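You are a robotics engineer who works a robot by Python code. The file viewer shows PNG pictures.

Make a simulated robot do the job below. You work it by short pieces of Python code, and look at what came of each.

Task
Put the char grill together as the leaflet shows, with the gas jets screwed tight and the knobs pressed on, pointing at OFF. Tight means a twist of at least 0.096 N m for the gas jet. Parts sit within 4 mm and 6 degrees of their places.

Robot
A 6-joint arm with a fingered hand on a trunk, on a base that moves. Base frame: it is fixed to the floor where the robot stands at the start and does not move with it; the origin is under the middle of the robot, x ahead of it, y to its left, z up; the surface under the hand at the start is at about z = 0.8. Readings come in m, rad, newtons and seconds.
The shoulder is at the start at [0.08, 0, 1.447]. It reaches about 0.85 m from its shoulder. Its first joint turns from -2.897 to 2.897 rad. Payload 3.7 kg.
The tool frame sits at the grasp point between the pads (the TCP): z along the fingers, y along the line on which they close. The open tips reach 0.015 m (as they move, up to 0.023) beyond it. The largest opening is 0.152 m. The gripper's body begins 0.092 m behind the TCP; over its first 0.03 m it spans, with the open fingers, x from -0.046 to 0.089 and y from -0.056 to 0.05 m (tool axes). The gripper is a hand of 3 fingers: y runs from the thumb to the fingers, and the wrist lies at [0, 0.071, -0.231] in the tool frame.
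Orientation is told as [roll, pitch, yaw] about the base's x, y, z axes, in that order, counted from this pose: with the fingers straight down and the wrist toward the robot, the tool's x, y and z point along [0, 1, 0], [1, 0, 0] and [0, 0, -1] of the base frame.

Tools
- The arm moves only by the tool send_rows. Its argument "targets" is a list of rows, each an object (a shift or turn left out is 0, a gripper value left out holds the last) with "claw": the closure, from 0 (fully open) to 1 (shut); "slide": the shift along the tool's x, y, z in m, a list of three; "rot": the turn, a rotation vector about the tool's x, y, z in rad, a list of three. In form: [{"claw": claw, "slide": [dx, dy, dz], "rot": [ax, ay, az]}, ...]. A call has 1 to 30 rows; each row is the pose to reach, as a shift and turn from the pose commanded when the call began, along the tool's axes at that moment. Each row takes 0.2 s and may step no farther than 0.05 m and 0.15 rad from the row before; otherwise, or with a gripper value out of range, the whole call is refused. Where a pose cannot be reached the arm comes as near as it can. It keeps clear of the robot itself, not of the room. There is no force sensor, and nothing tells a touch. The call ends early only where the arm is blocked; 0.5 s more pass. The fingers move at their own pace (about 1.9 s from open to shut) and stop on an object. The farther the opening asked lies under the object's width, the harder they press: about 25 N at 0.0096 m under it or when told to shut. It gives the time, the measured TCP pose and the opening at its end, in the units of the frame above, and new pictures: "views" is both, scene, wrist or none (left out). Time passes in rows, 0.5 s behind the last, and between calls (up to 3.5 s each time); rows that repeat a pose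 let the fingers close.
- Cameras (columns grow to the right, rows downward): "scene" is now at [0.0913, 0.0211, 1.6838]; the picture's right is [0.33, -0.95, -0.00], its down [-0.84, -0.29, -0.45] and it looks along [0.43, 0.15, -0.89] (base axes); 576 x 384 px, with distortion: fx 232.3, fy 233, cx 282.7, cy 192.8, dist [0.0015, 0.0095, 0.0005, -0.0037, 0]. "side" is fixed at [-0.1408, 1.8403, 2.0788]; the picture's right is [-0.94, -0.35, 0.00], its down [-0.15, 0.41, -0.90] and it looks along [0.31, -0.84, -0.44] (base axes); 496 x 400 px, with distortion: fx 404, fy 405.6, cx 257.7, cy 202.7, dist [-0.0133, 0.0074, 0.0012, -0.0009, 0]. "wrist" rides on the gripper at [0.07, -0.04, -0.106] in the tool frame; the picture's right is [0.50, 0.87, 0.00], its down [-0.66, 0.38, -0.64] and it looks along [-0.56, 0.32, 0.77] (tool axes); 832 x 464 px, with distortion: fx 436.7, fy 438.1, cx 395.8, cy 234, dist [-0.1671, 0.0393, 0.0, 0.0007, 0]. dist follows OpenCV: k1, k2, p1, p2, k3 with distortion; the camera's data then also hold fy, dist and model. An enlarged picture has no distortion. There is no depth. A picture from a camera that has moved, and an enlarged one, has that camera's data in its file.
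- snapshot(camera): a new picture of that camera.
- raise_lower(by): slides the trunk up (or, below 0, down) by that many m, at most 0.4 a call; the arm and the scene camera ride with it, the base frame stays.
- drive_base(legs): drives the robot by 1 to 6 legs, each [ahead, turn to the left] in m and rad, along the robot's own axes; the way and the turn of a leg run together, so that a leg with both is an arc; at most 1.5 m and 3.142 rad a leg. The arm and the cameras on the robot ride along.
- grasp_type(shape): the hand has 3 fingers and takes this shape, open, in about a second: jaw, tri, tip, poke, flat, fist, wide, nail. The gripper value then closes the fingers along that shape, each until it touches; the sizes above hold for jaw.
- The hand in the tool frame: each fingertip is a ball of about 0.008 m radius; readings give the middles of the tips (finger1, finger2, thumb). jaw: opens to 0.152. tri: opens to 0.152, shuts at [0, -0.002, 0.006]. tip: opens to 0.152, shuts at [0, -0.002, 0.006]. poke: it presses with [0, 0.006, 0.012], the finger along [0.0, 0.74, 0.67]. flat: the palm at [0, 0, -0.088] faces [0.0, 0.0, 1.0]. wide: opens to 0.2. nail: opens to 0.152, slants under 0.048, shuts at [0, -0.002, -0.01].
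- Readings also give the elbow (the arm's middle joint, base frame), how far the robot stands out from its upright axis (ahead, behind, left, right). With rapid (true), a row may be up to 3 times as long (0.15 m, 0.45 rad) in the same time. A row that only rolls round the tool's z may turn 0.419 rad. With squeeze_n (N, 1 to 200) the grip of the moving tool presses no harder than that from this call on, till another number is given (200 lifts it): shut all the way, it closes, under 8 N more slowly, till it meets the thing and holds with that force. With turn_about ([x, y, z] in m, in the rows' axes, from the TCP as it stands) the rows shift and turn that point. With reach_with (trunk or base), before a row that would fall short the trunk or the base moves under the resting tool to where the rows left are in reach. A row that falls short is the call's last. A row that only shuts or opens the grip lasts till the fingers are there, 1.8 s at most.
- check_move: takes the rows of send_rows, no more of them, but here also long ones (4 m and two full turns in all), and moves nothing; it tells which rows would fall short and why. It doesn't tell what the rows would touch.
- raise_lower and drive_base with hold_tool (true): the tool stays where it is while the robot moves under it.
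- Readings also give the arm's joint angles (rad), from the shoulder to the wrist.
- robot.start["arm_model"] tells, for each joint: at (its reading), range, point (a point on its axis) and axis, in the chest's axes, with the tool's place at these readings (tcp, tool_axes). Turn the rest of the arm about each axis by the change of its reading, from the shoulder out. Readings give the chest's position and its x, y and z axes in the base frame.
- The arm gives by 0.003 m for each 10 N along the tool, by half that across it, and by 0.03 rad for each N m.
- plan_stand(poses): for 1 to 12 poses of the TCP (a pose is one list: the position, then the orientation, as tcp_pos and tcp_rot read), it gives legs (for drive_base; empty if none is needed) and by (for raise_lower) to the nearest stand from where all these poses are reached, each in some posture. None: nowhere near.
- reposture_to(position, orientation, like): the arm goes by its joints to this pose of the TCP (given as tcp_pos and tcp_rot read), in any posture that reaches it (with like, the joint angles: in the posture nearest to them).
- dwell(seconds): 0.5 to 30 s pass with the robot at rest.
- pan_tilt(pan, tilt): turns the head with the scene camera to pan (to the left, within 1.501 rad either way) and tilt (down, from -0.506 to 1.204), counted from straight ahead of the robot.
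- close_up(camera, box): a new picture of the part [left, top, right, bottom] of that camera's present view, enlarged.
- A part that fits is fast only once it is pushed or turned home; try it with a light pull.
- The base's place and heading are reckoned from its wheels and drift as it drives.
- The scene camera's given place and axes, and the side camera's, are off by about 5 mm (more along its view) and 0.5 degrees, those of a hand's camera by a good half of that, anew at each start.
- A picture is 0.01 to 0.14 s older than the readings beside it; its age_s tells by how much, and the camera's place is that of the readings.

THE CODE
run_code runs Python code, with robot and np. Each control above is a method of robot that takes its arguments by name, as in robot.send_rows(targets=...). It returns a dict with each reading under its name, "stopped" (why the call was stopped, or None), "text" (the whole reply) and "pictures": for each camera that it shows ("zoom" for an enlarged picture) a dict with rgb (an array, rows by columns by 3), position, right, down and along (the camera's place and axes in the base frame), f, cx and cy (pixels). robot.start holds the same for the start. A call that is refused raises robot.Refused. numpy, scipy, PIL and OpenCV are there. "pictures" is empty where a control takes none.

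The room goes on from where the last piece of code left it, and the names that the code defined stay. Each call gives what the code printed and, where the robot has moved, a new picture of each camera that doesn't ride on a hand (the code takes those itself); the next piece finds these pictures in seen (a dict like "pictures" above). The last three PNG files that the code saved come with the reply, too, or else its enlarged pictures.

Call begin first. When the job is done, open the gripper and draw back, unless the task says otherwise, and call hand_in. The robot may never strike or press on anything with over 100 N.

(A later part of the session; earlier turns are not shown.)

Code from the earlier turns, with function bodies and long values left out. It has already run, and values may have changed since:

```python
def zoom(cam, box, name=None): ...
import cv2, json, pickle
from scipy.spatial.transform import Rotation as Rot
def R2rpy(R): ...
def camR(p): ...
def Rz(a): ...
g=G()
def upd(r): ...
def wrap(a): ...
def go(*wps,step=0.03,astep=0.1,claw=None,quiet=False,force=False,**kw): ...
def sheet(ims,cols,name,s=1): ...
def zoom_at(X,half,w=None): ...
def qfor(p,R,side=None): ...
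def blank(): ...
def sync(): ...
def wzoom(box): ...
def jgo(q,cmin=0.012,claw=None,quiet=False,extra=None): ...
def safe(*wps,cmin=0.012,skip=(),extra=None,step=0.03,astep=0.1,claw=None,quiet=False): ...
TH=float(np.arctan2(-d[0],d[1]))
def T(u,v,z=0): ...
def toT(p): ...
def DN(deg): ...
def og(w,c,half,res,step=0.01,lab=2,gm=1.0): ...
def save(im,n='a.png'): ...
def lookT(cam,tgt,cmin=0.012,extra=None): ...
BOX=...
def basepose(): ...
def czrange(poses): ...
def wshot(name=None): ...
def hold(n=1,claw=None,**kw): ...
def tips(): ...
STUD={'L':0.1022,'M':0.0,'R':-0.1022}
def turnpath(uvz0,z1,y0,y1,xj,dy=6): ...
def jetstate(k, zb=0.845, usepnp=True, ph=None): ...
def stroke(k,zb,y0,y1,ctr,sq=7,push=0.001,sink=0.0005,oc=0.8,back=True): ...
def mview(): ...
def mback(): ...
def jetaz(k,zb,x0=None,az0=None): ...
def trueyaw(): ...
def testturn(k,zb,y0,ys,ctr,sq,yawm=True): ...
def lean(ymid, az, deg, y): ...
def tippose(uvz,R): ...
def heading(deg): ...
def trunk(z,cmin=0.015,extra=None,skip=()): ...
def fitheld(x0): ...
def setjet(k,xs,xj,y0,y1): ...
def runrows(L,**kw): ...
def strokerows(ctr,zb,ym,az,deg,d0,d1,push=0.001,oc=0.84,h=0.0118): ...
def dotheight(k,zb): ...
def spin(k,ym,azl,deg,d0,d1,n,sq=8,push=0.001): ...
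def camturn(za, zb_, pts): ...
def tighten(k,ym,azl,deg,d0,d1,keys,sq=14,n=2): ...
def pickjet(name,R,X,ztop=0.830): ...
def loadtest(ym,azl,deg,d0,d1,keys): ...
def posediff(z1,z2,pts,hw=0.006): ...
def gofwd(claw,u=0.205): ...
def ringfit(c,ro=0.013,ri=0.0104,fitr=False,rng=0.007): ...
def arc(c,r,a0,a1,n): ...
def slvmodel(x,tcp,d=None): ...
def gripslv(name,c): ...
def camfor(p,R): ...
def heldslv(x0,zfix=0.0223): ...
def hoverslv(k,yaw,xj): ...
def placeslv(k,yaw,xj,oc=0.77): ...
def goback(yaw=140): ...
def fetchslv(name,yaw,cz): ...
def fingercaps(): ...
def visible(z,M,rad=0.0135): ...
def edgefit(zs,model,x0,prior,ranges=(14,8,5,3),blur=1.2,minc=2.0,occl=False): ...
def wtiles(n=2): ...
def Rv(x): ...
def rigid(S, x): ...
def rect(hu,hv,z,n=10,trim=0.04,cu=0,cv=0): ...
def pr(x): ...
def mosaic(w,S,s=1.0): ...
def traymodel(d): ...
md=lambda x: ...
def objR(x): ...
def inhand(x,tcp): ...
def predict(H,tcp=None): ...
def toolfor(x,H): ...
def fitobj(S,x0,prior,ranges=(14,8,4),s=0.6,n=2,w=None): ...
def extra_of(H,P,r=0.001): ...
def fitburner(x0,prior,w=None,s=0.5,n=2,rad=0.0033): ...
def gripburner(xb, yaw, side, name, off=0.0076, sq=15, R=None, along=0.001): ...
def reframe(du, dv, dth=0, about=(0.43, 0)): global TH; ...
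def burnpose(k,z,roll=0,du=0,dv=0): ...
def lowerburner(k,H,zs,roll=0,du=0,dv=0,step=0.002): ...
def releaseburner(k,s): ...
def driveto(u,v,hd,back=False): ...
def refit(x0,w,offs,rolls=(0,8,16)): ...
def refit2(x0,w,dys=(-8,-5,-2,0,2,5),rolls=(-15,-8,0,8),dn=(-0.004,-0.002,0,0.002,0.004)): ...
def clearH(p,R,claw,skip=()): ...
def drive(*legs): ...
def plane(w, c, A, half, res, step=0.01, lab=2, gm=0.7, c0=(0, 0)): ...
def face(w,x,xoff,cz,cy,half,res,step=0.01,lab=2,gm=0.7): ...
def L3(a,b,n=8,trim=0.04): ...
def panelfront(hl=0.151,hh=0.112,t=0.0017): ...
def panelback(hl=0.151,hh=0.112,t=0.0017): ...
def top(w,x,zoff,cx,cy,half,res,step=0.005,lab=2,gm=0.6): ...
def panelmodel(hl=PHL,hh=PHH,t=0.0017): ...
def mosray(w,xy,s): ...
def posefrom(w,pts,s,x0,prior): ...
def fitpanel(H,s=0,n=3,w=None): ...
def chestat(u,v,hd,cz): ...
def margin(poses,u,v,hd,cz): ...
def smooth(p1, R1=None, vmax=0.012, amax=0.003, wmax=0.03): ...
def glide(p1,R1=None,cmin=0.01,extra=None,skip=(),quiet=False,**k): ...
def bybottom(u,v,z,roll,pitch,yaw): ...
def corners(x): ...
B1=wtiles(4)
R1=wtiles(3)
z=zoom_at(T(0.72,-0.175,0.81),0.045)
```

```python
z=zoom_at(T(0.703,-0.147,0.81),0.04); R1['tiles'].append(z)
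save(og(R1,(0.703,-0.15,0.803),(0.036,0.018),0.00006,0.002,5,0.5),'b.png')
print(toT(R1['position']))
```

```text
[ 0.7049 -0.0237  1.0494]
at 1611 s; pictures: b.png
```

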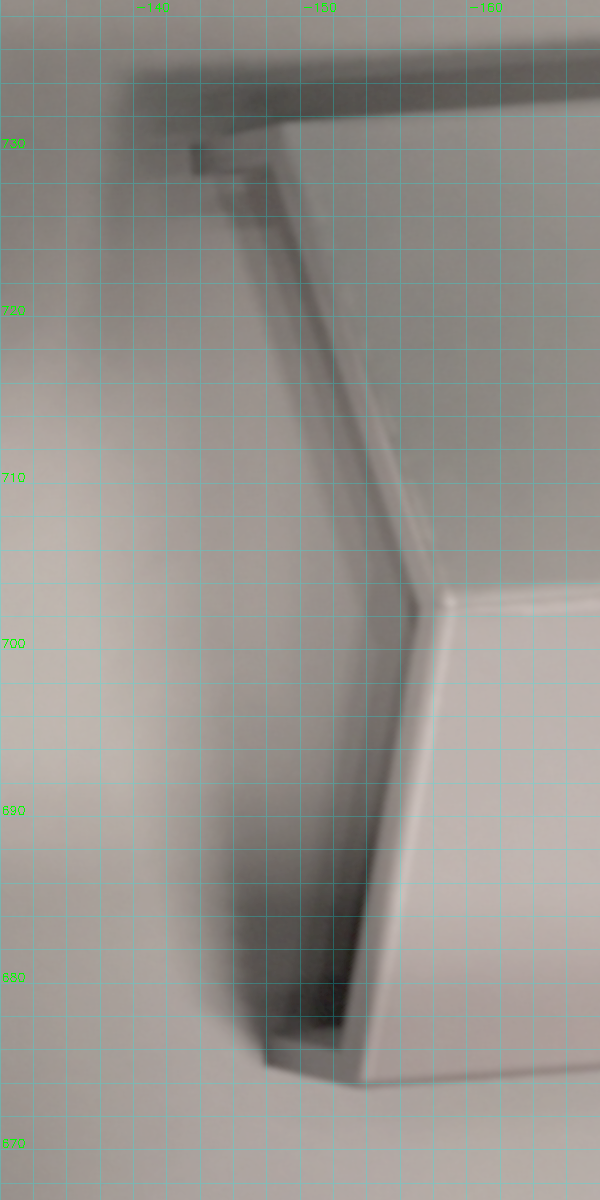

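```python
RL,RW,RS,RR=0.108,0.0278,0.0108,0.0245
def radmodel(hl=RL,hw=RW,hs=RS,hr=RR):
    S=L3([hl,0,hr],[-hl,0,hr],16)
    for s in (1,-1):
        S+=L3([hl,s*hw,hs],[-hl,s*hw,hs],16)
        for e in (1,-1): S+=L3([e*hl,s*hw,hs],[e*hl,0,hr],5,0.1)
    return S
RP=[[a,b,c] for a in np.linspace(-RL,RL,7) for b,c in ((RW,0),(-RW,0),(0,RR))]
R1['tiles']=R1['tiles'][:9]
xA,_=fitobj(radmodel(),np.array([0.711,-0.2535,0.803,0,0,np.radians(94.4)]),[0.003,0.003,0.0003,0.002,0.002,0.02],ranges=(10,5,3),s=0.5,w=R1)
def radgrip(x,side,off=0.012,zt=0.0086):
    return T(*x[:3])+Rz(TH+np.radians(side))@[off,0,zt+0.006]
pg=radgrip(xA,184.4); Rg=DN(-175.6)
print(czrange([(pg,Rg),(pg+[0,0,0.05],Rg)])); print(clearH(pg,Rg,0.35,('table','radA')))
for k,vv in (('M',0),('R',-0.1022)):
    P=[(T(0.505,vv-0.014,z),DN(-90)) for z in (0.907,0.99)]
    for u,v in [(0.0,-0.11),(0.05,-0.11),(0.0,-0.25),(0.05,-0.25),(0.05,-0.35)]: print(k,u,v,[margin(P,u,v,0,cz)[0] for cz in (1.4,1.45,1.48)])
```

```text
fit [ 711.2 -253.8  800.8] mm, [ 0.05  0.68 94.44] deg (0.15, 65) sd [0.1 0.3 0.4 2.5 2.  0.8]
[(1.11, 0.05), (1.12, 0.07), (1.13, 0.09), (1.14, 0.11), (1.15, 0.12), (1.16, 0.13), (1.17, 0.14), (1.18, 0.15), (1.19, 0.15), (1.2, 0.16), (1.21, 0.17), (1.22, 0.18), (1.23, 0.19), (1.24, 0.2), (1.25, 0.2), (1.26, 0.21), (1.27, 0.22), (1.28, 0.23), (1.29, 0.24), (1.3, 0.25), (1.31, 0.26), (1.32, 0.27), (1.33, 0.28), (1.34, 0.29), (1.35, 0.3), (1.36, 0.31), (1.37, 0.32), (1.38, 0.33), (1.39, 0.34), (1.4, 0.36), (1.41, 0.37), (1.42, 0.39), (1.43, 0.4), (1.44, 0.42), (1.45, 0.44), (1.46, 0.43), (1.47, 0.33), (1.48, 0.17)]
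[('wallR', (32.2, 14)), ('wallB', (32.2, 14)), ('redtray', (32.5, 13)), ('ledge1', (39.4, 14))]
M 0.0 -0.11 [0.05, 0.18, 0.25]
M 0.05 -0.11 [-1, 0.12, 0.2]
M 0.0 -0.25 [0.28, 0.41, 0.5]
M 0.05 -0.25 [0.23, 0.36, 0.44]
M 0.05 -0.35 [0.41, 0.55, 0.61]
R 0.0 -0.11 [-1, 0.03, 0.11]
R 0.05 -0.11 [-1, -1, 0.04]
R 0.0 -0.25 [0.11, 0.24, 0.32]
R 0.05 -0.25 [0.05, 0.18, 0.26]
R 0.05 -0.35 [0.22, 0.36, 0.44]
at 1611 s; pictures: a.png
```

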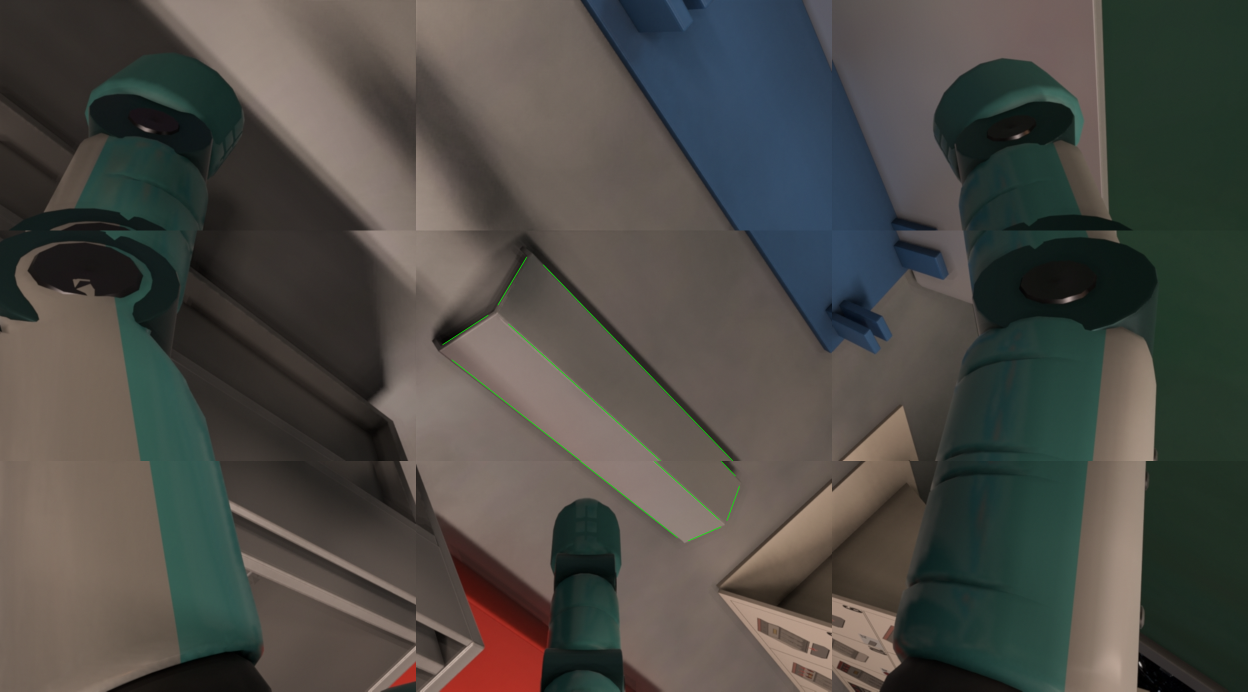

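```python
safe((g.p+[0,0,0.07],None),quiet=True)
jgo(qfor(T(0.70,-0.255,0.99),DN(-170)),claw=0.3)
trunk(1.44)
safe((T(0.70,-0.285,0.90),Rg))
R2=wtiles(3); print(toT(R2['position']))
md=lambda x:rigid(radmodel(*x[4:8]),np.r_[x[:3],0,0,x[3]])
xx,q=edgefit(R1['tiles']+R2['tiles'],md,np.r_[0.711,-0.2535,0.803,np.radians(94.4),RL,RW,RS,RR],[0.003,0.003,0.0003,0.02,0.002,0.001,0.002,0.002],ranges=(14,8,4,3),occl=True); print(xx*1000,q,g.cov*1000)
mosaic(R2,md(xx),0.6)
```

```text
at T [ 0.7002 -0.2545  0.9892] yaw -169.7 d [ 0.   0.4 -1. ] da [0. 3. 5.] w 0.1064 cz 1.4708
chest 1.4424 tcp [ 0.6997 -0.2555  0.9595]
at T [ 0.7026 -0.2854  0.8987] yaw -175.7 d [ 2.6 -0.4 -1.3] da [ 6.  3. -2.] w 0.1064 cz 1.4424
[ 0.7436 -0.3511  1.0042]
[ 711.9881 -256.4381  802.9637 1647.2916  110.574    27.2824    7.3413   19.8188] (0.51, 105) [0.0454 0.1751 0.3066 0.7464 0.1881 0.0639 0.3937 0.3911]
at 1619 s; pictures: scene, side, a.png
```

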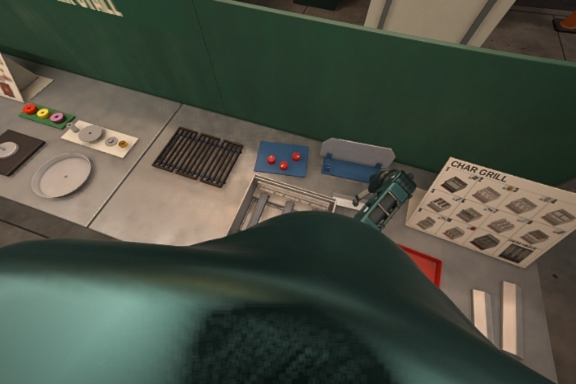

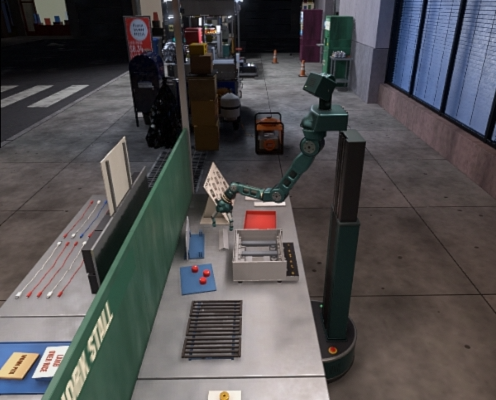

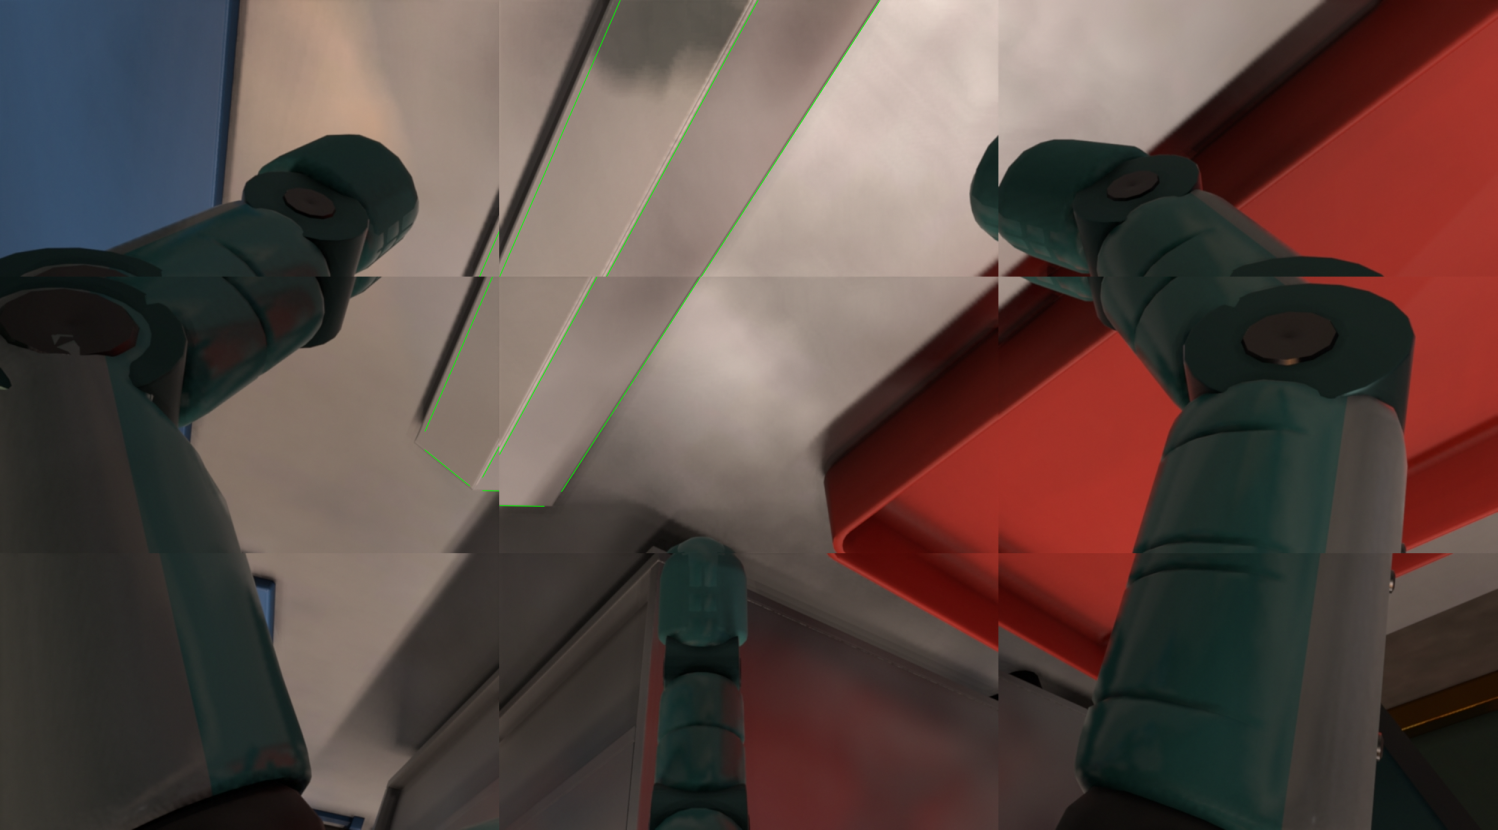

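```python
safe((T(0.70,-0.345,0.92),Rg)); R3=wtiles(3); print(toT(R3['position']))
safe((T(0.725,-0.20,0.90),Rg),cmin=0.008); R4=wtiles(3); print(toT(R4['position']))
xx,q=edgefit(R2['tiles']+R3['tiles']+R4['tiles'],md,np.r_[0.712,-0.255,0.801,np.radians(94.4),0.109,RW,RS,RR],[0.003,0.003,0.002,0.02,0.002,0.001,0.0001,0.002],ranges=(14,8,4,3),occl=True); print(xx*1000,q,g.cov*1000)
ims=[og(w_,(0.7035,-0.147,0.8115),(0.035,0.015),0.0001,0.005,2,0.6) for w_ in (R1,R2,R3,R4)]+[og(w_,(0.72,-0.365,0.8115),(0.035,0.015),0.0001,0.005,2,0.6) for w_ in (R3,)]
sheet(ims,5,'a.png')
```

```text
at T [ 0.6985 -0.3454  0.9211] yaw -175.8 d [-1.5 -0.4  1.1] da [-4. -0. -3.] w 0.1064 cz 1.4424
[ 0.7417 -0.4104  1.0257]
at T [ 0.7231 -0.1968  0.8967] yaw -175.7 d [-1.9  3.2 -3.3] da [-8. -2. -1.] w 0.1064 cz 1.4426
[ 0.766  -0.2642  1.0044]
[ 713.2892 -257.4957  799.3389 1646.0545  109.5138   28.2334   10.7953   25.6741] (0.94, 155) [0.0699 0.2035 0.4814 0.5959 0.1342 0.0679 0.1003 0.4039]
at 1622 s; pictures: scene, side, a.png
```

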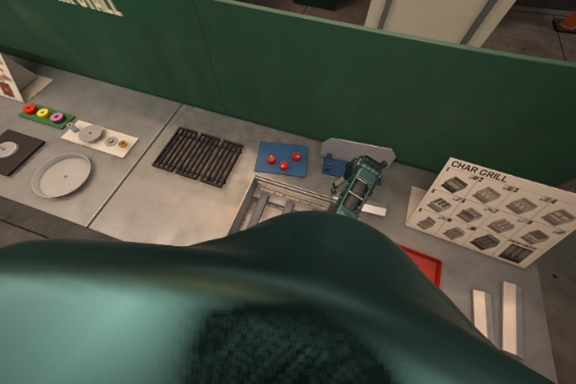

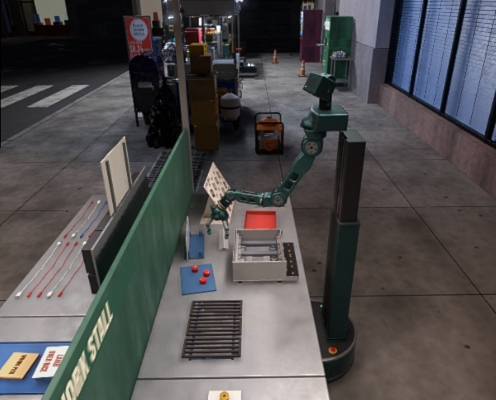

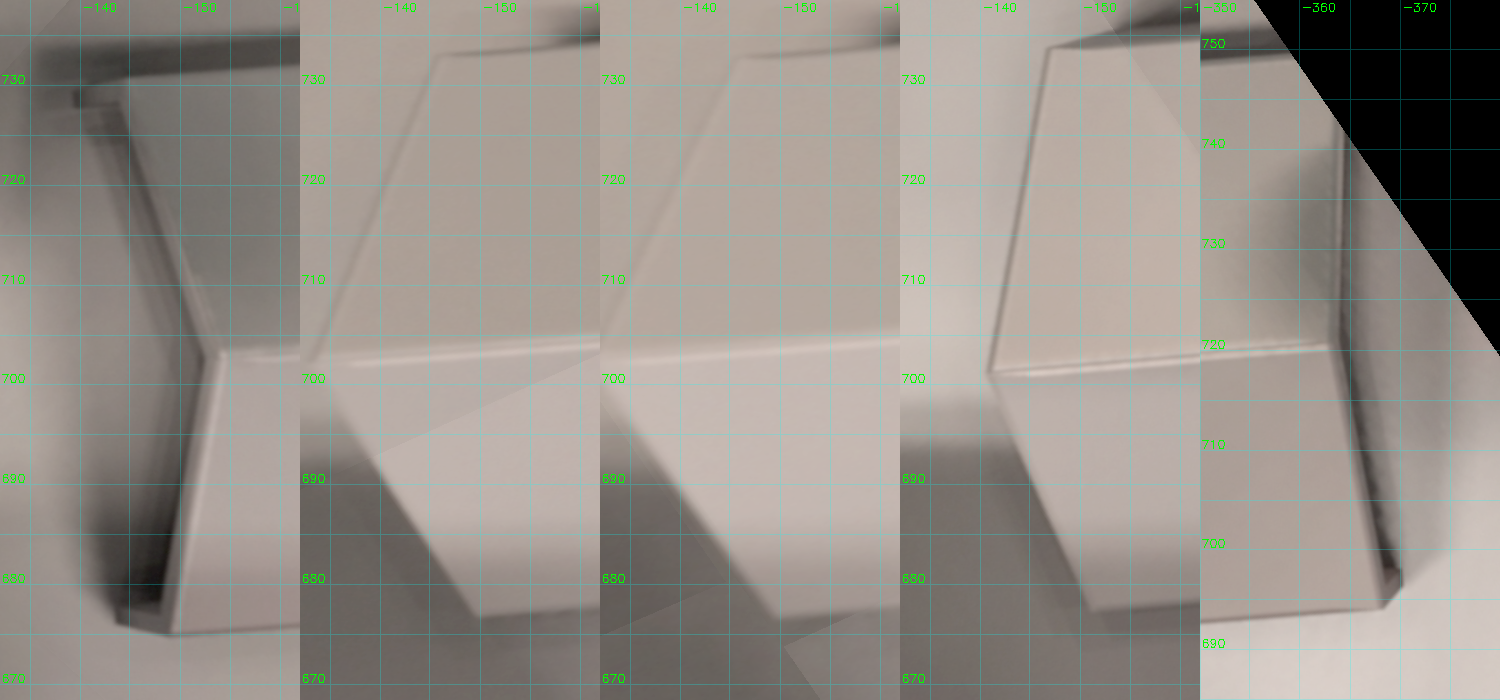

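```python
RL,RW,RS,RR=0.1095,0.028,0.0108,0.025
def radmodel(hl=RL,hw=RW,hs=RS,hr=RR):
    S=L3([hl,0,hr],[-hl,0,hr],16)
    for s in (1,-1):
        S+=L3([hl,s*hw,hs],[-hl,s*hw,hs],16)
        for e in (1,-1): S+=L3([e*hl,s*hw,hs],[e*hl,0,hr],5,0.1)
    return S
xA=np.array([0.7133,-0.2572,0.8003,0,0,np.radians(94.35)])
Rg=DN(-175.65); pg=radgrip(xA,184.35)
safe((pg+[0,0,0.04],Rg),skip=('radA',),quiet=True); wshot()
safe((pg+[0,0,0.012],Rg),skip=('radA','table'),step=0.008); wshot()
x,w=fitobj(radmodel(),xA,[0.002,0.002,0.0003,0.002,0.002,0.01],ranges=(14,8,4,3),s=0.5,n=3)
def feel(zs):
    g.free=False
    for zz in zs:
        p=g.p.copy(); p[2]=zz; go((p,None),step=0.002,quiet=True); wshot(); F=np.array(g.r['fingertips'])
        e=(g.cp[2]-zz)*1000; print('cmd %.1f'%(zz*1000),'give %.1f'%e,'tips z',(F[:,2]*1000).round(1))
        if e>1.6: break
feel([0.819,0.817,0.816,0.815,0.814,0.813,0.812,0.811])
```

```text
at T [ 0.7021 -0.2594  0.8266] yaw -175.8 d [ 0.8 -1.3 -0.3] da [-4. -0. -2.] w 0.1064 cz 1.4429
fit [ 712.8 -256.8  801. ] mm, [ 0.5   0.01 94.65] deg (0.47, 55) sd [0.1 0.4 0.1 2.  1.7 0.6]
cmd 819.0 give 0.4 tips z [5.9 5.4 5.9]
cmd 817.0 give 0.9 tips z [5.9 5.4 5.9]
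cmd 816.0 give 1.8 tips z [5.9 5.4 5.9]
at 1626 s; pictures: scene, side, a.png
```

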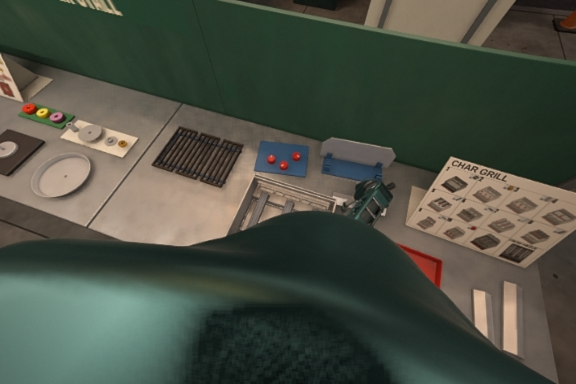

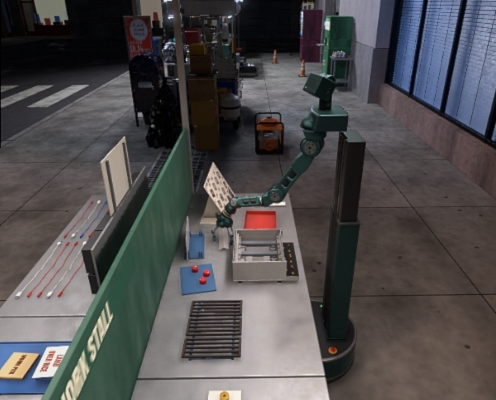

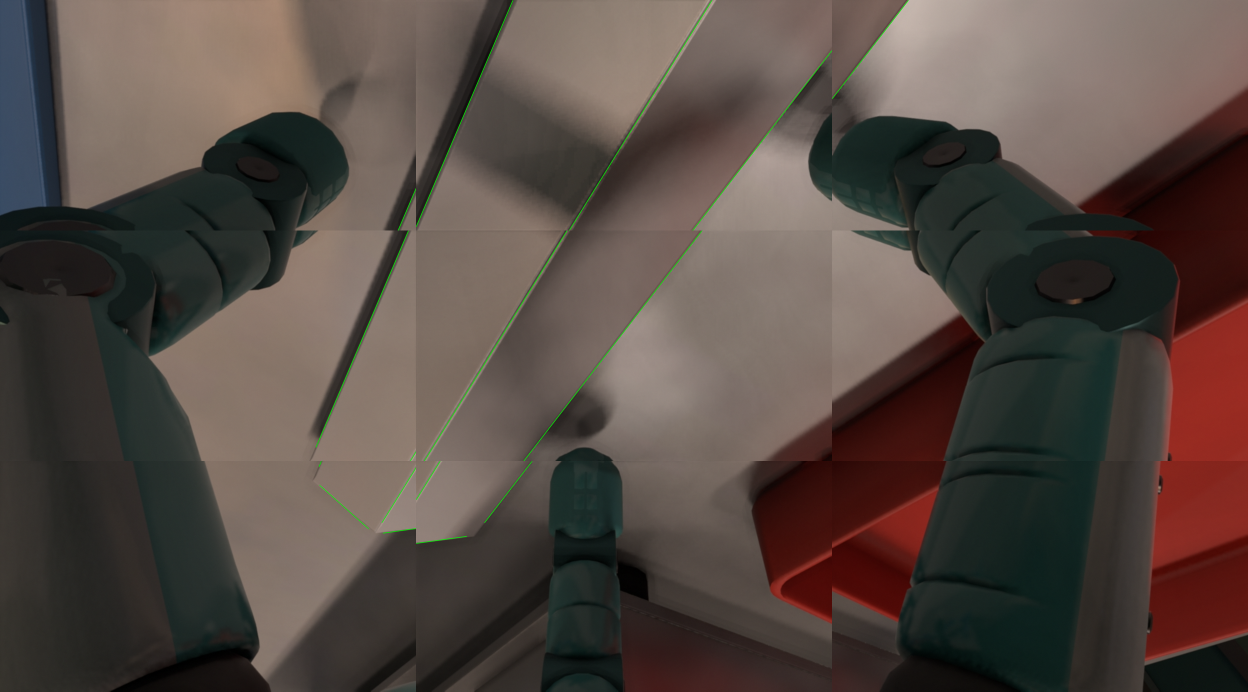

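```python
feel([0.815]); feel([0.814]); 
z1=wzoom([420,250-40,560,330]) ; z1=wzoom([320,250,460,350]); z2=zoom('side',[205,225,245,258])
feel([0.817]); feel([0.818]); feel([0.819])
sheet([z1['rgb'],z2['rgb']],2,'a.png')
```

```text
cmd 815.0 give 1.6 tips z [5.9 5.4 5.9]
cmd 814.0 give 1.8 tips z [5.9 5.4 5.9]
cmd 817.0 give -0.6 tips z [6.3 5.4 5.9]
cmd 818.0 give -0.4 tips z [6.3 5.4 5.9]
cmd 819.0 give -0.6 tips z [6.3 5.4 5.9]
at 1629 s; pictures: scene, side, a.png
```

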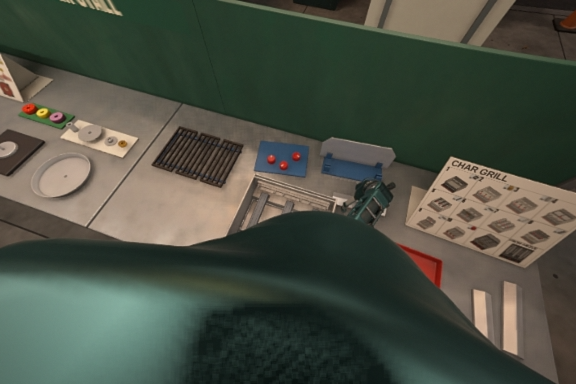

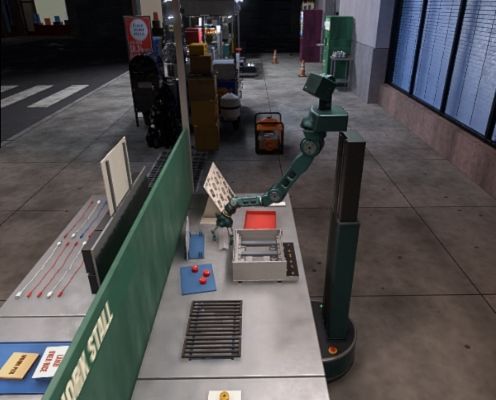

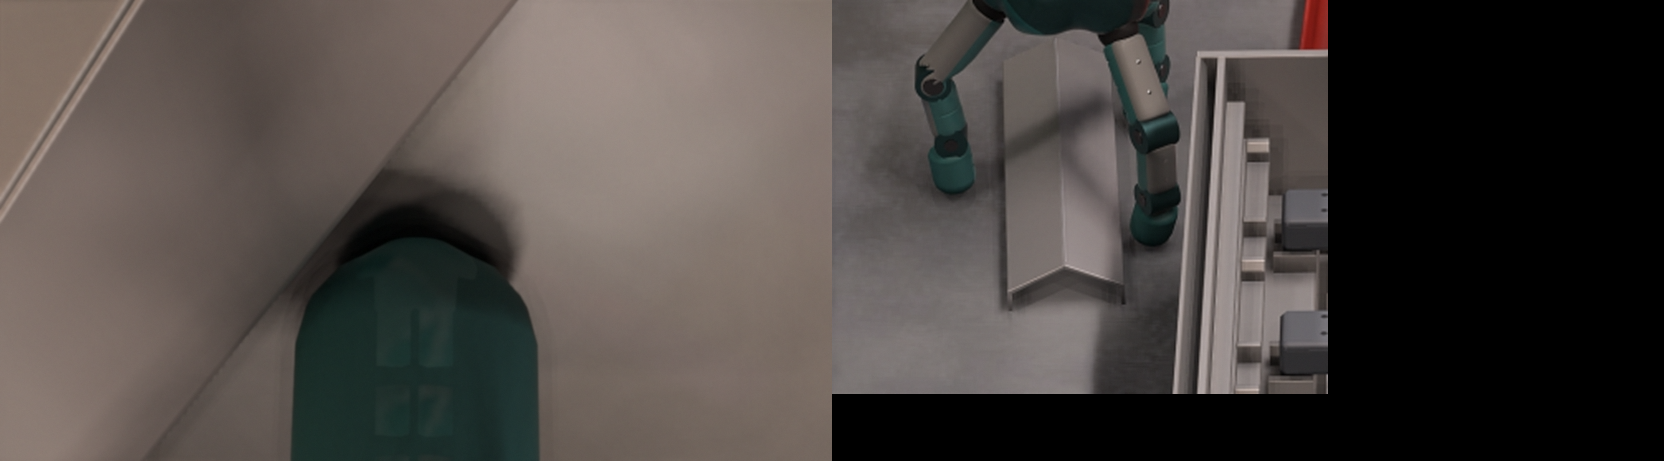

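```python
def fitrad(H=None,x0=None,s=0,w=None,n=3,prior=(0.002,0.002,0.001,0.04,0.02,0.02),ranges=(18,10,5,3),starts=((0,0),)):
    w=wtiles(n) if w is None else w; x0=predict(H,w['tcp']) if x0 is None else np.array(x0,float); best=None; S=radmodel()
    for dn,ro in starts:
        x=x0.copy(); x[3]+=np.radians(ro); x[:3]+=Rz(x[5])@[0,dn,0]
        x,q=edgefit(w['tiles'],lambda x:rigid(S,x),x,prior,ranges=ranges,occl=True); sc=q[1]-30*q[0]
        if best is None or sc>best[0]: best=(sc,x,q,g.cov)
    _,x,q,cv=best; H2=inhand(x,w['tcp']); t=''
    if H is not None: t='change %s %s'%(((H2[0]-H[0])*1000).round(1),np.degrees(Rot.from_matrix(H[1].T@H2[1]).as_rotvec()).round(1))
    print('radiant',pr(x),q,'sd',(cv*1000).round(1),'in hand',(H2[0]*1000).round(1),t)
    if s: mosaic(w,rigid(S,x),s)
    return H2,x,w
p=g.p.copy(); p[2]=0.8155; go((p,None),step=0.002,quiet=True)
hold(6,1.0,squeeze_n=12); print(tips()); hold(6); print(tips()); g.claw=0.5
H,x,w=fitrad(x0=np.r_[0.715,-0.257,0.8015,0,0,np.radians(94.5)],starts=((0,0),(-0.004,0),(0.003,0)),prior=(0.003,0.002,0.001,0.02,0.01,0.03))
go((g.p+[0,0,0.009],None),step=0.002,quiet=True); g.free=True; print(tips())
H,x,w=fitrad(H,s=0.6)
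```

```text
tips [[34.3, 19.1, 5.5], [-33.6, 19.3, 4.2], [0.2, -48.3, 6.4]] circle c [ 0.3 -6. ] r 42.3 w 71.9
tips [[34.2, 20.1, 5.8], [-33.6, 19.3, 4.2], [0.2, -48.3, 6.4]] circle c [ 0.6 -5.8] r 42.5 w 71.8
radiant [ 716.7 -257.8  800.8] mm, [ 0.62  0.05 93.99] deg (0.37, 46) sd [0.1 0.6 0.1 2.1 2.8 0.8] in hand [  0.6 -15.3  14.7] 
tips [[33.8, 18.6, 5.3], [-33.6, 19.3, 4.2], [0.2, -48.3, 6.4]] circle c [-0.2 -6.2] r 42.1 w 71.8
radiant [ 716.4 -257.3  809.5] mm, [ 0.76  0.19 93.95] deg (0.38, 46) sd [0.1 0.6 0.1 2.  2.8 0.9] in hand [  0.1 -15.2  15. ] change [-0.5  0.1  0.3] [ 0.1  0.2 -0. ]
at 1636 s; pictures: scene, side, a.png
```

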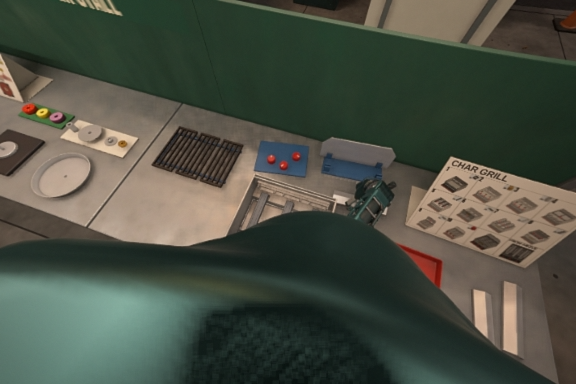

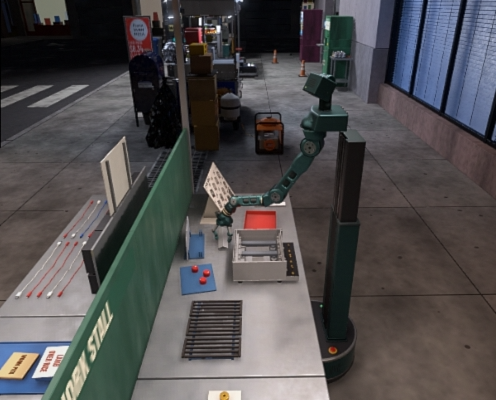

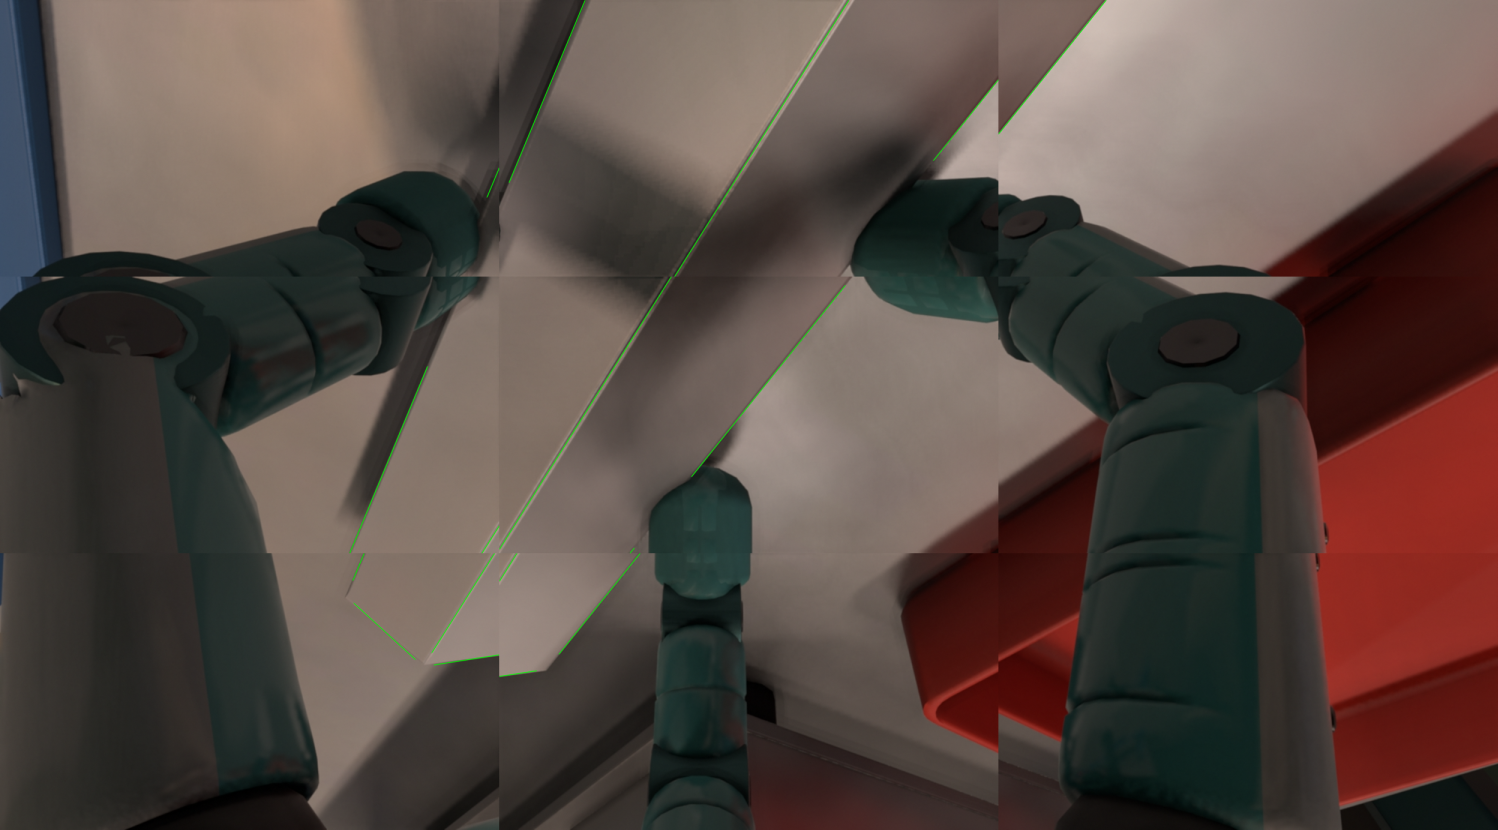

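```python
p0=g.p.copy()
for k in range(2):
    go((p0+[0,0,0.012],None),(p0+Rz(TH)@[0.015,0,0.006],None),(p0+Rz(TH)@[0,0.015,0.006],None),(p0,None),step=0.012,quiet=True)
    upd(robot.dwell(seconds=3))
    H,x,w=fitrad(H); print(tips())
blank()
```

```text
radiant [ 716.3 -257.1  809.3] mm, [ 0.68  0.28 93.92] deg (0.43, 46) sd [0.1 0.6 0.1 2.  2.9 1. ] in hand [ -0.  -15.2  15.2] change [-0.1  0.   0.2] [-0.1  0.1 -0. ]
tips [[33.7, 20.0, 4.9], [-33.1, 19.2, 4.9], [0.2, -48.3, 6.4]] circle c [ 0.6 -6.1] r 42.2 w 71.5
radiant [ 716.7 -257.7  809.2] mm, [ 0.87  0.4  93.9 ] deg (0.46, 46) sd [0.1 0.6 0.1 2.1 2.8 0.9] in hand [  0.1 -15.2  15.2] change [ 0.1 -0.1 -0.1] [ 0.2  0.1 -0. ]
tips [[34.2, 19.1, 5.5], [-32.5, 18.6, 5.5], [0.2, -48.3, 6.4]] circle c [ 1.  -6.4] r 41.9 w 71.4
at 1646 s; pictures: scene, side, a.png
```

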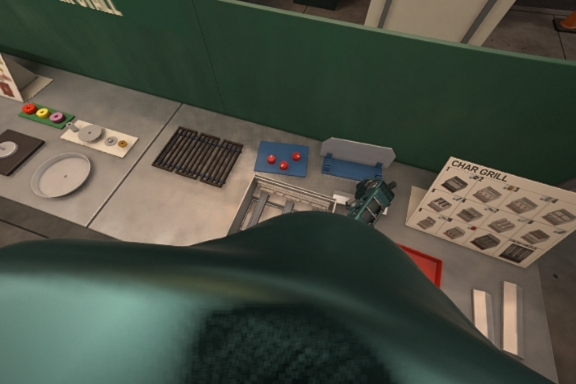

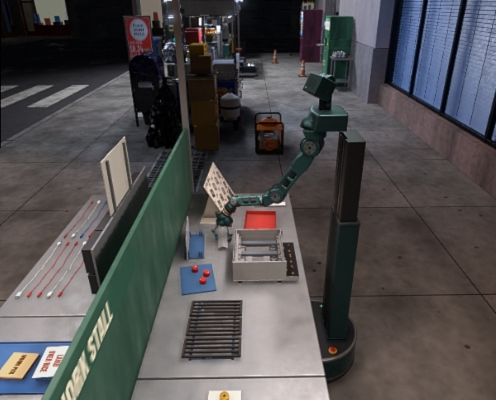

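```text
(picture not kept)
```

```python
BOX.pop('radA',None); ex=extra_of(H,RP)
glide(g.p+[0,0,0.135],extra=ex,skip=('table',),vmax=0.015,quiet=True)
trunk(1.478)
glide(T(0.60,-0.12,1.0),DN(-135),extra=ex,vmax=0.015,wmax=0.05)
r=upd(robot.drive_base(legs=[[-0.15,0.0]],hold_tool=True)); sync(); print(r['stopped'],basepose(),toT(g.p),g.r['joint angles'])
H,x,w=fitrad(H); print(tips())
def radpose(v,z,roll=0,yaw=180,u=0.5052,pitch=0): return np.r_[u,v,z,np.radians([roll,pitch,yaw])]
p,R=toolfor(radpose(0,0.975),H); print(toT(p),np.degrees(wrap(R2rpy(R)[2]-TH)))
glide(p+Rz(TH)@[-0.05,0,0],R,extra=ex,vmax=0.015,wmax=0.05)
H,x,w=fitrad(H,s=0.6); print(tips())
```

```text
chest 1.4743 tcp [ 0.7013 -0.26    0.9961]
at T [ 0.6002 -0.1201  1.0018] yaw -135.1 d [ 0.2 -0.1  1.8] da [ 1.  2. -2.] w 0.0716 cz 1.4743
None (array([ 0.0076, -0.1133]), np.float64(0.5069293995581112)) [ 0.5995 -0.1218  1.0015] [0.134, 0.529, 0.0, 1.304, 0.55, -1.388, 2.248]
radiant [ 609.8 -110.4  986.5] mm, [ -0.37  -0.11 134.47] deg (0.39, 46) sd [0.4 0.4 0.2 2.4 3.1 0.9] in hand [ -0.5 -15.1  15.8] change [-0.6  0.1  0.6] [-0.9 -0.4 -0.2]
tips [[33.5, 18.8, 4.9], [-32.5, 18.6, 5.5], [0.2, -48.3, 6.4]] circle c [ 0.6 -6.7] r 41.6 w 71.1
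[ 0.5059 -0.0151  0.9908] -89.36916922524846
at T [ 0.4549 -0.0158  0.9901] yaw -89.3 d [-1.  -0.8 -0.7] da [3. 2. 1.] w 0.071 cz 1.4742
radiant [456.9  -0.3 974.7] mm, [  -0.26   -0.75 -180.07] deg (0.25, 45) sd [0.5 0.1 0.2 2.4 3.4 0.8] in hand [  1.8 -15.3  15.6] change [ 2.3 -0.2 -0.2] [-0.2 -0.7 -0.1]
tips [[33.5, 18.8, 4.9], [-31.8, 17.1, 5.7], [0.2, -48.3, 6.4]] circle c [ 1.5 -7.1] r 41.2 w 71.0
at 1665 s; pictures: scene, side, a.png
```

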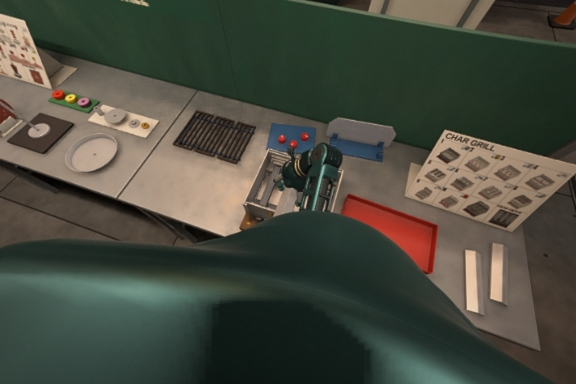

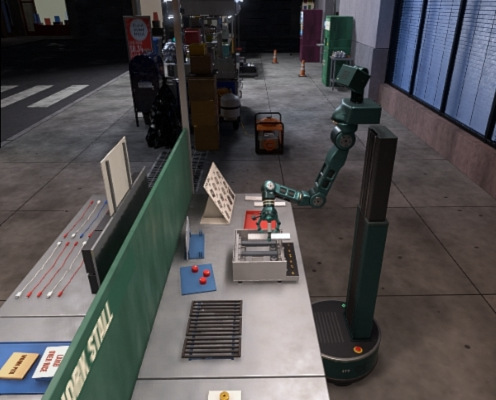

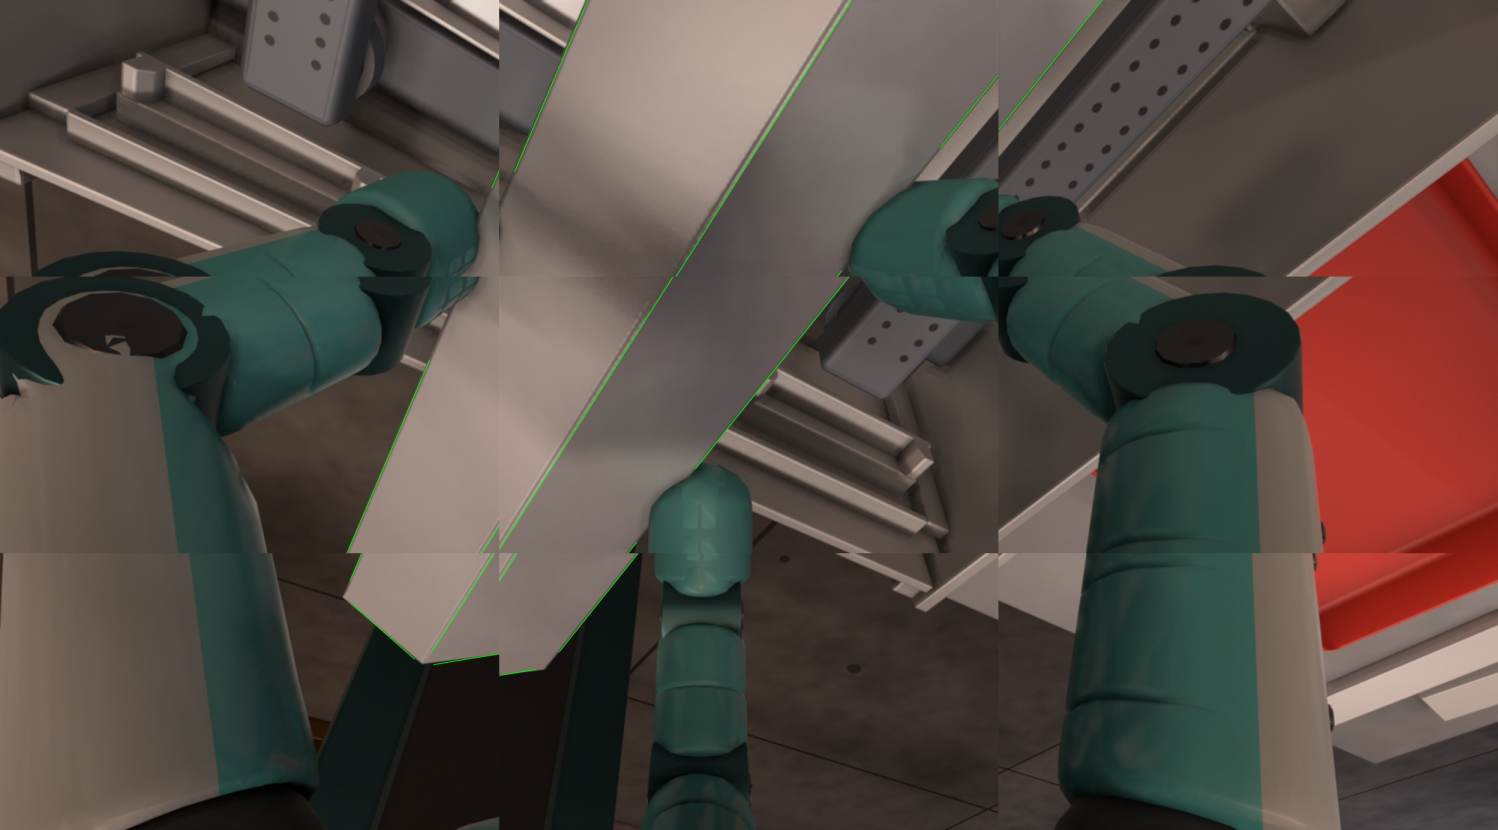

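```python
def bodymodel(front=True,rear=False):
    S=[]
    for s in (1,-1):
        S+=L3([0.378,s*0.1526,0.9375],[0.62,s*0.1526,0.9375],24)+L3([0.378,s*0.1578,0.9375],[0.62,s*0.1578,0.9375],24)
    if front:
        S+=L3([0.3834,0.14,0.9366],[0.3834,-0.14,0.9366],28)+L3([0.3868,0.14,0.9366],[0.3868,-0.14,0.9366],28)+L3([0.3954,0.138,0.92],[0.3954,-0.138,0.92],28)
    if rear:
        S+=L3([0.6248,0.15,0.9375],[0.6248,-0.15,0.9375],28)+L3([0.6166,0.138,0.92],[0.6166,-0.138,0.92],28)
    return [(a-[0.5,0,0.9],b-[0.5,0,0.9]) for a,b in S]
def hidden(w,x,M,pts):
    # which points M (base frame) lie behind the convex outline of a held part
    o=w['position']; C=camR(w); P=(T(*x[:3])+np.array(pts)@objR(x).T-o)@C; P=P[P[:,2]>0.01]; hull=cv2.convexHull((P[:,:2]/P[:,2:]*1000).astype('f4'))
    Q=(M-o)@C; Q=Q[:,:2]/np.maximum(Q[:,2:],1e-3)*1000
    return np.array([cv2.pointPolygonTest(hull,(float(a),float(b)),True)>-25 for a,b in Q])
def tiebody(w,held=None,s=0,apply=True,ranges=(25,14,8,4,3),**k):
    S=bodymodel(**k); x0=np.array([0.5,0,0.9,0,0,0.])
    if held is not None:
        W=rigid(S,x0); h=hidden(w,held[0],W.mean(1),held[1]); S=[a for a,b in zip(S,h) if not b]
    x,q=edgefit(w['tiles'],lambda x:rigid(S,x),x0,[0.003,0.003,0.0004,0.001,0.001,0.01],ranges=ranges,occl=True); print('body',pr(x),q,'sd',(g.cov*1000).round(1))
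    if s: mosaic(w,rigid(S,x),s)
    if apply: reframe(x[0]-0.5,x[1],np.degrees(x[5]),about=(0.5,0))
    return x
xb_=tiebody(w,(x,RP),s=0.6,apply=False)
```

```text
body [500.   -1.5 898.3] mm, [-0.01  0.   -0.39] deg (0.44, 52) sd [0.6 0.8 0.7 0.9 0.8 0.8]
at 1665 s; pictures: a.png
```

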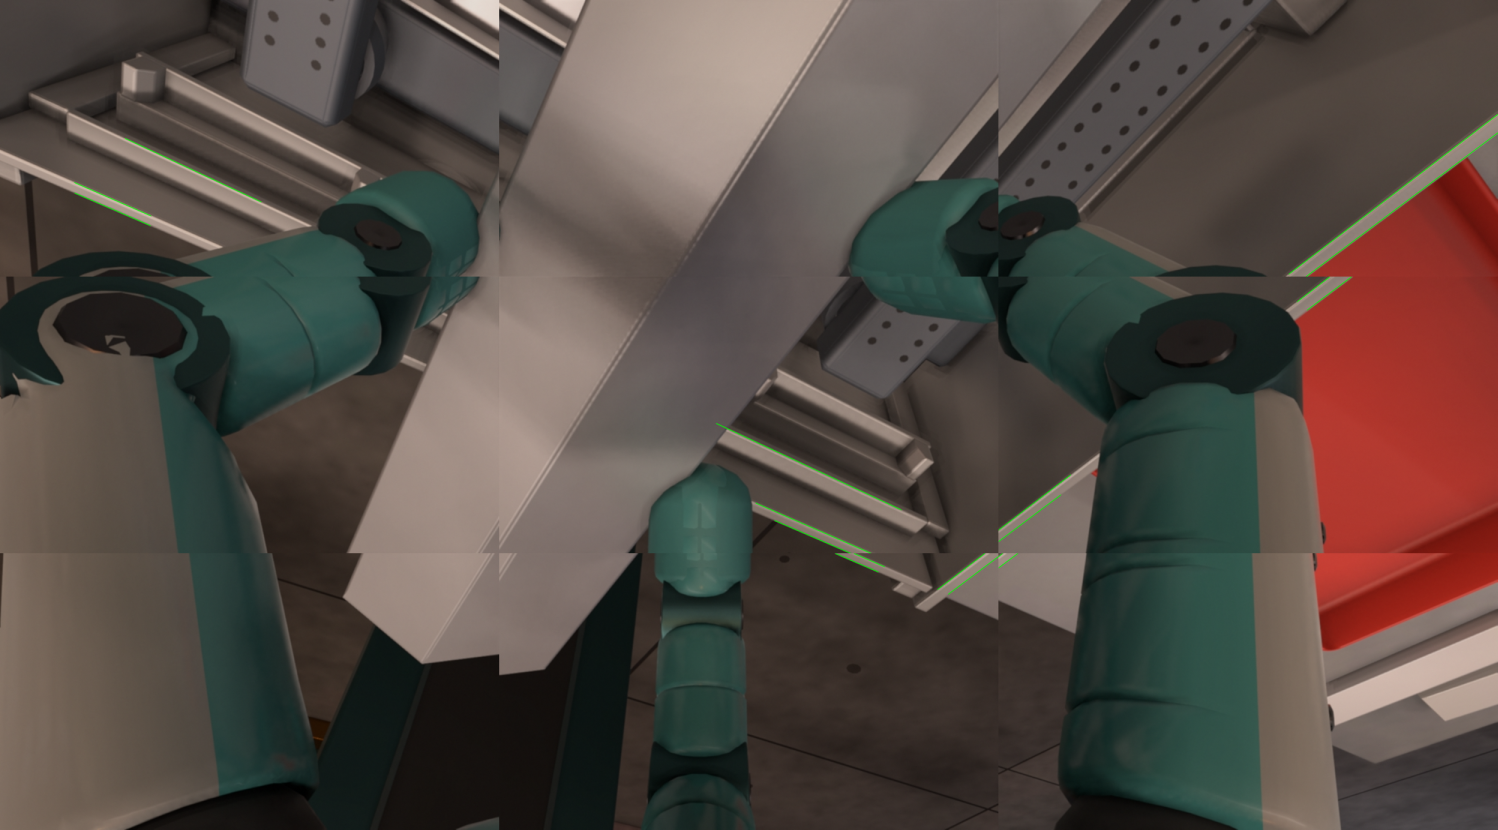

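```python
print(B1['frame'][0]-g.O,B1['frame'][1]-TH)
xb_=tiebody(B1,None,s=0.45,apply=False,ranges=(10,6,3),front=True,rear=True)
BURN={}
for k in 'LMR':
    xx,_=fitburner(np.array([0.5044,STUD[k],0.8856,0,0,np.pi]),[0.003,0.003,0.002,0.01,0.01,0.02],w=B1,s=0)
    BURN[k]=np.r_[Rz(-xb_[5])@(xx[:3]-xb_[:3])+[0.5,0,0.9],0,0,xx[5]-xb_[5]]; print(k,pr(BURN[k]))
```

```text
[0. 0. 0.] 0.0
body [499.3   0.1 900.3] mm, [ 0.01  0.31 -0.08] deg (0.54, 229) sd [0.  0.  0.  0.6 1.  0.3]
burner [503.8 103.2 884.5] mm, [  0.04   0.09 180.43] deg n 37 rows 0-21 res 0.02 sd [0.  0.  0.1 6.2 2.9 1. ]
L [504.3 103.  884.2] mm, [  0.     0.   180.51] deg
burner [502.8   1.7 884.6] mm, [ -0.09  -0.01 179.83] deg n 37 rows 0-19 res 0.03 sd [0.  0.  0.1 9.  3.6 0.4]
M [503.4   1.5 884.3] mm, [  0.     0.   179.91] deg
burner [ 503.6 -101.2  884.4] mm, [  0.34  -0.19 179.65] deg n 40 rows 0-20 res 0.02 sd [0.  0.  0.1 6.6 3.  0.9]
R [ 504.4 -101.3  884.1] mm, [  0.     0.   179.73] deg
at 1665 s; pictures: a.png
```

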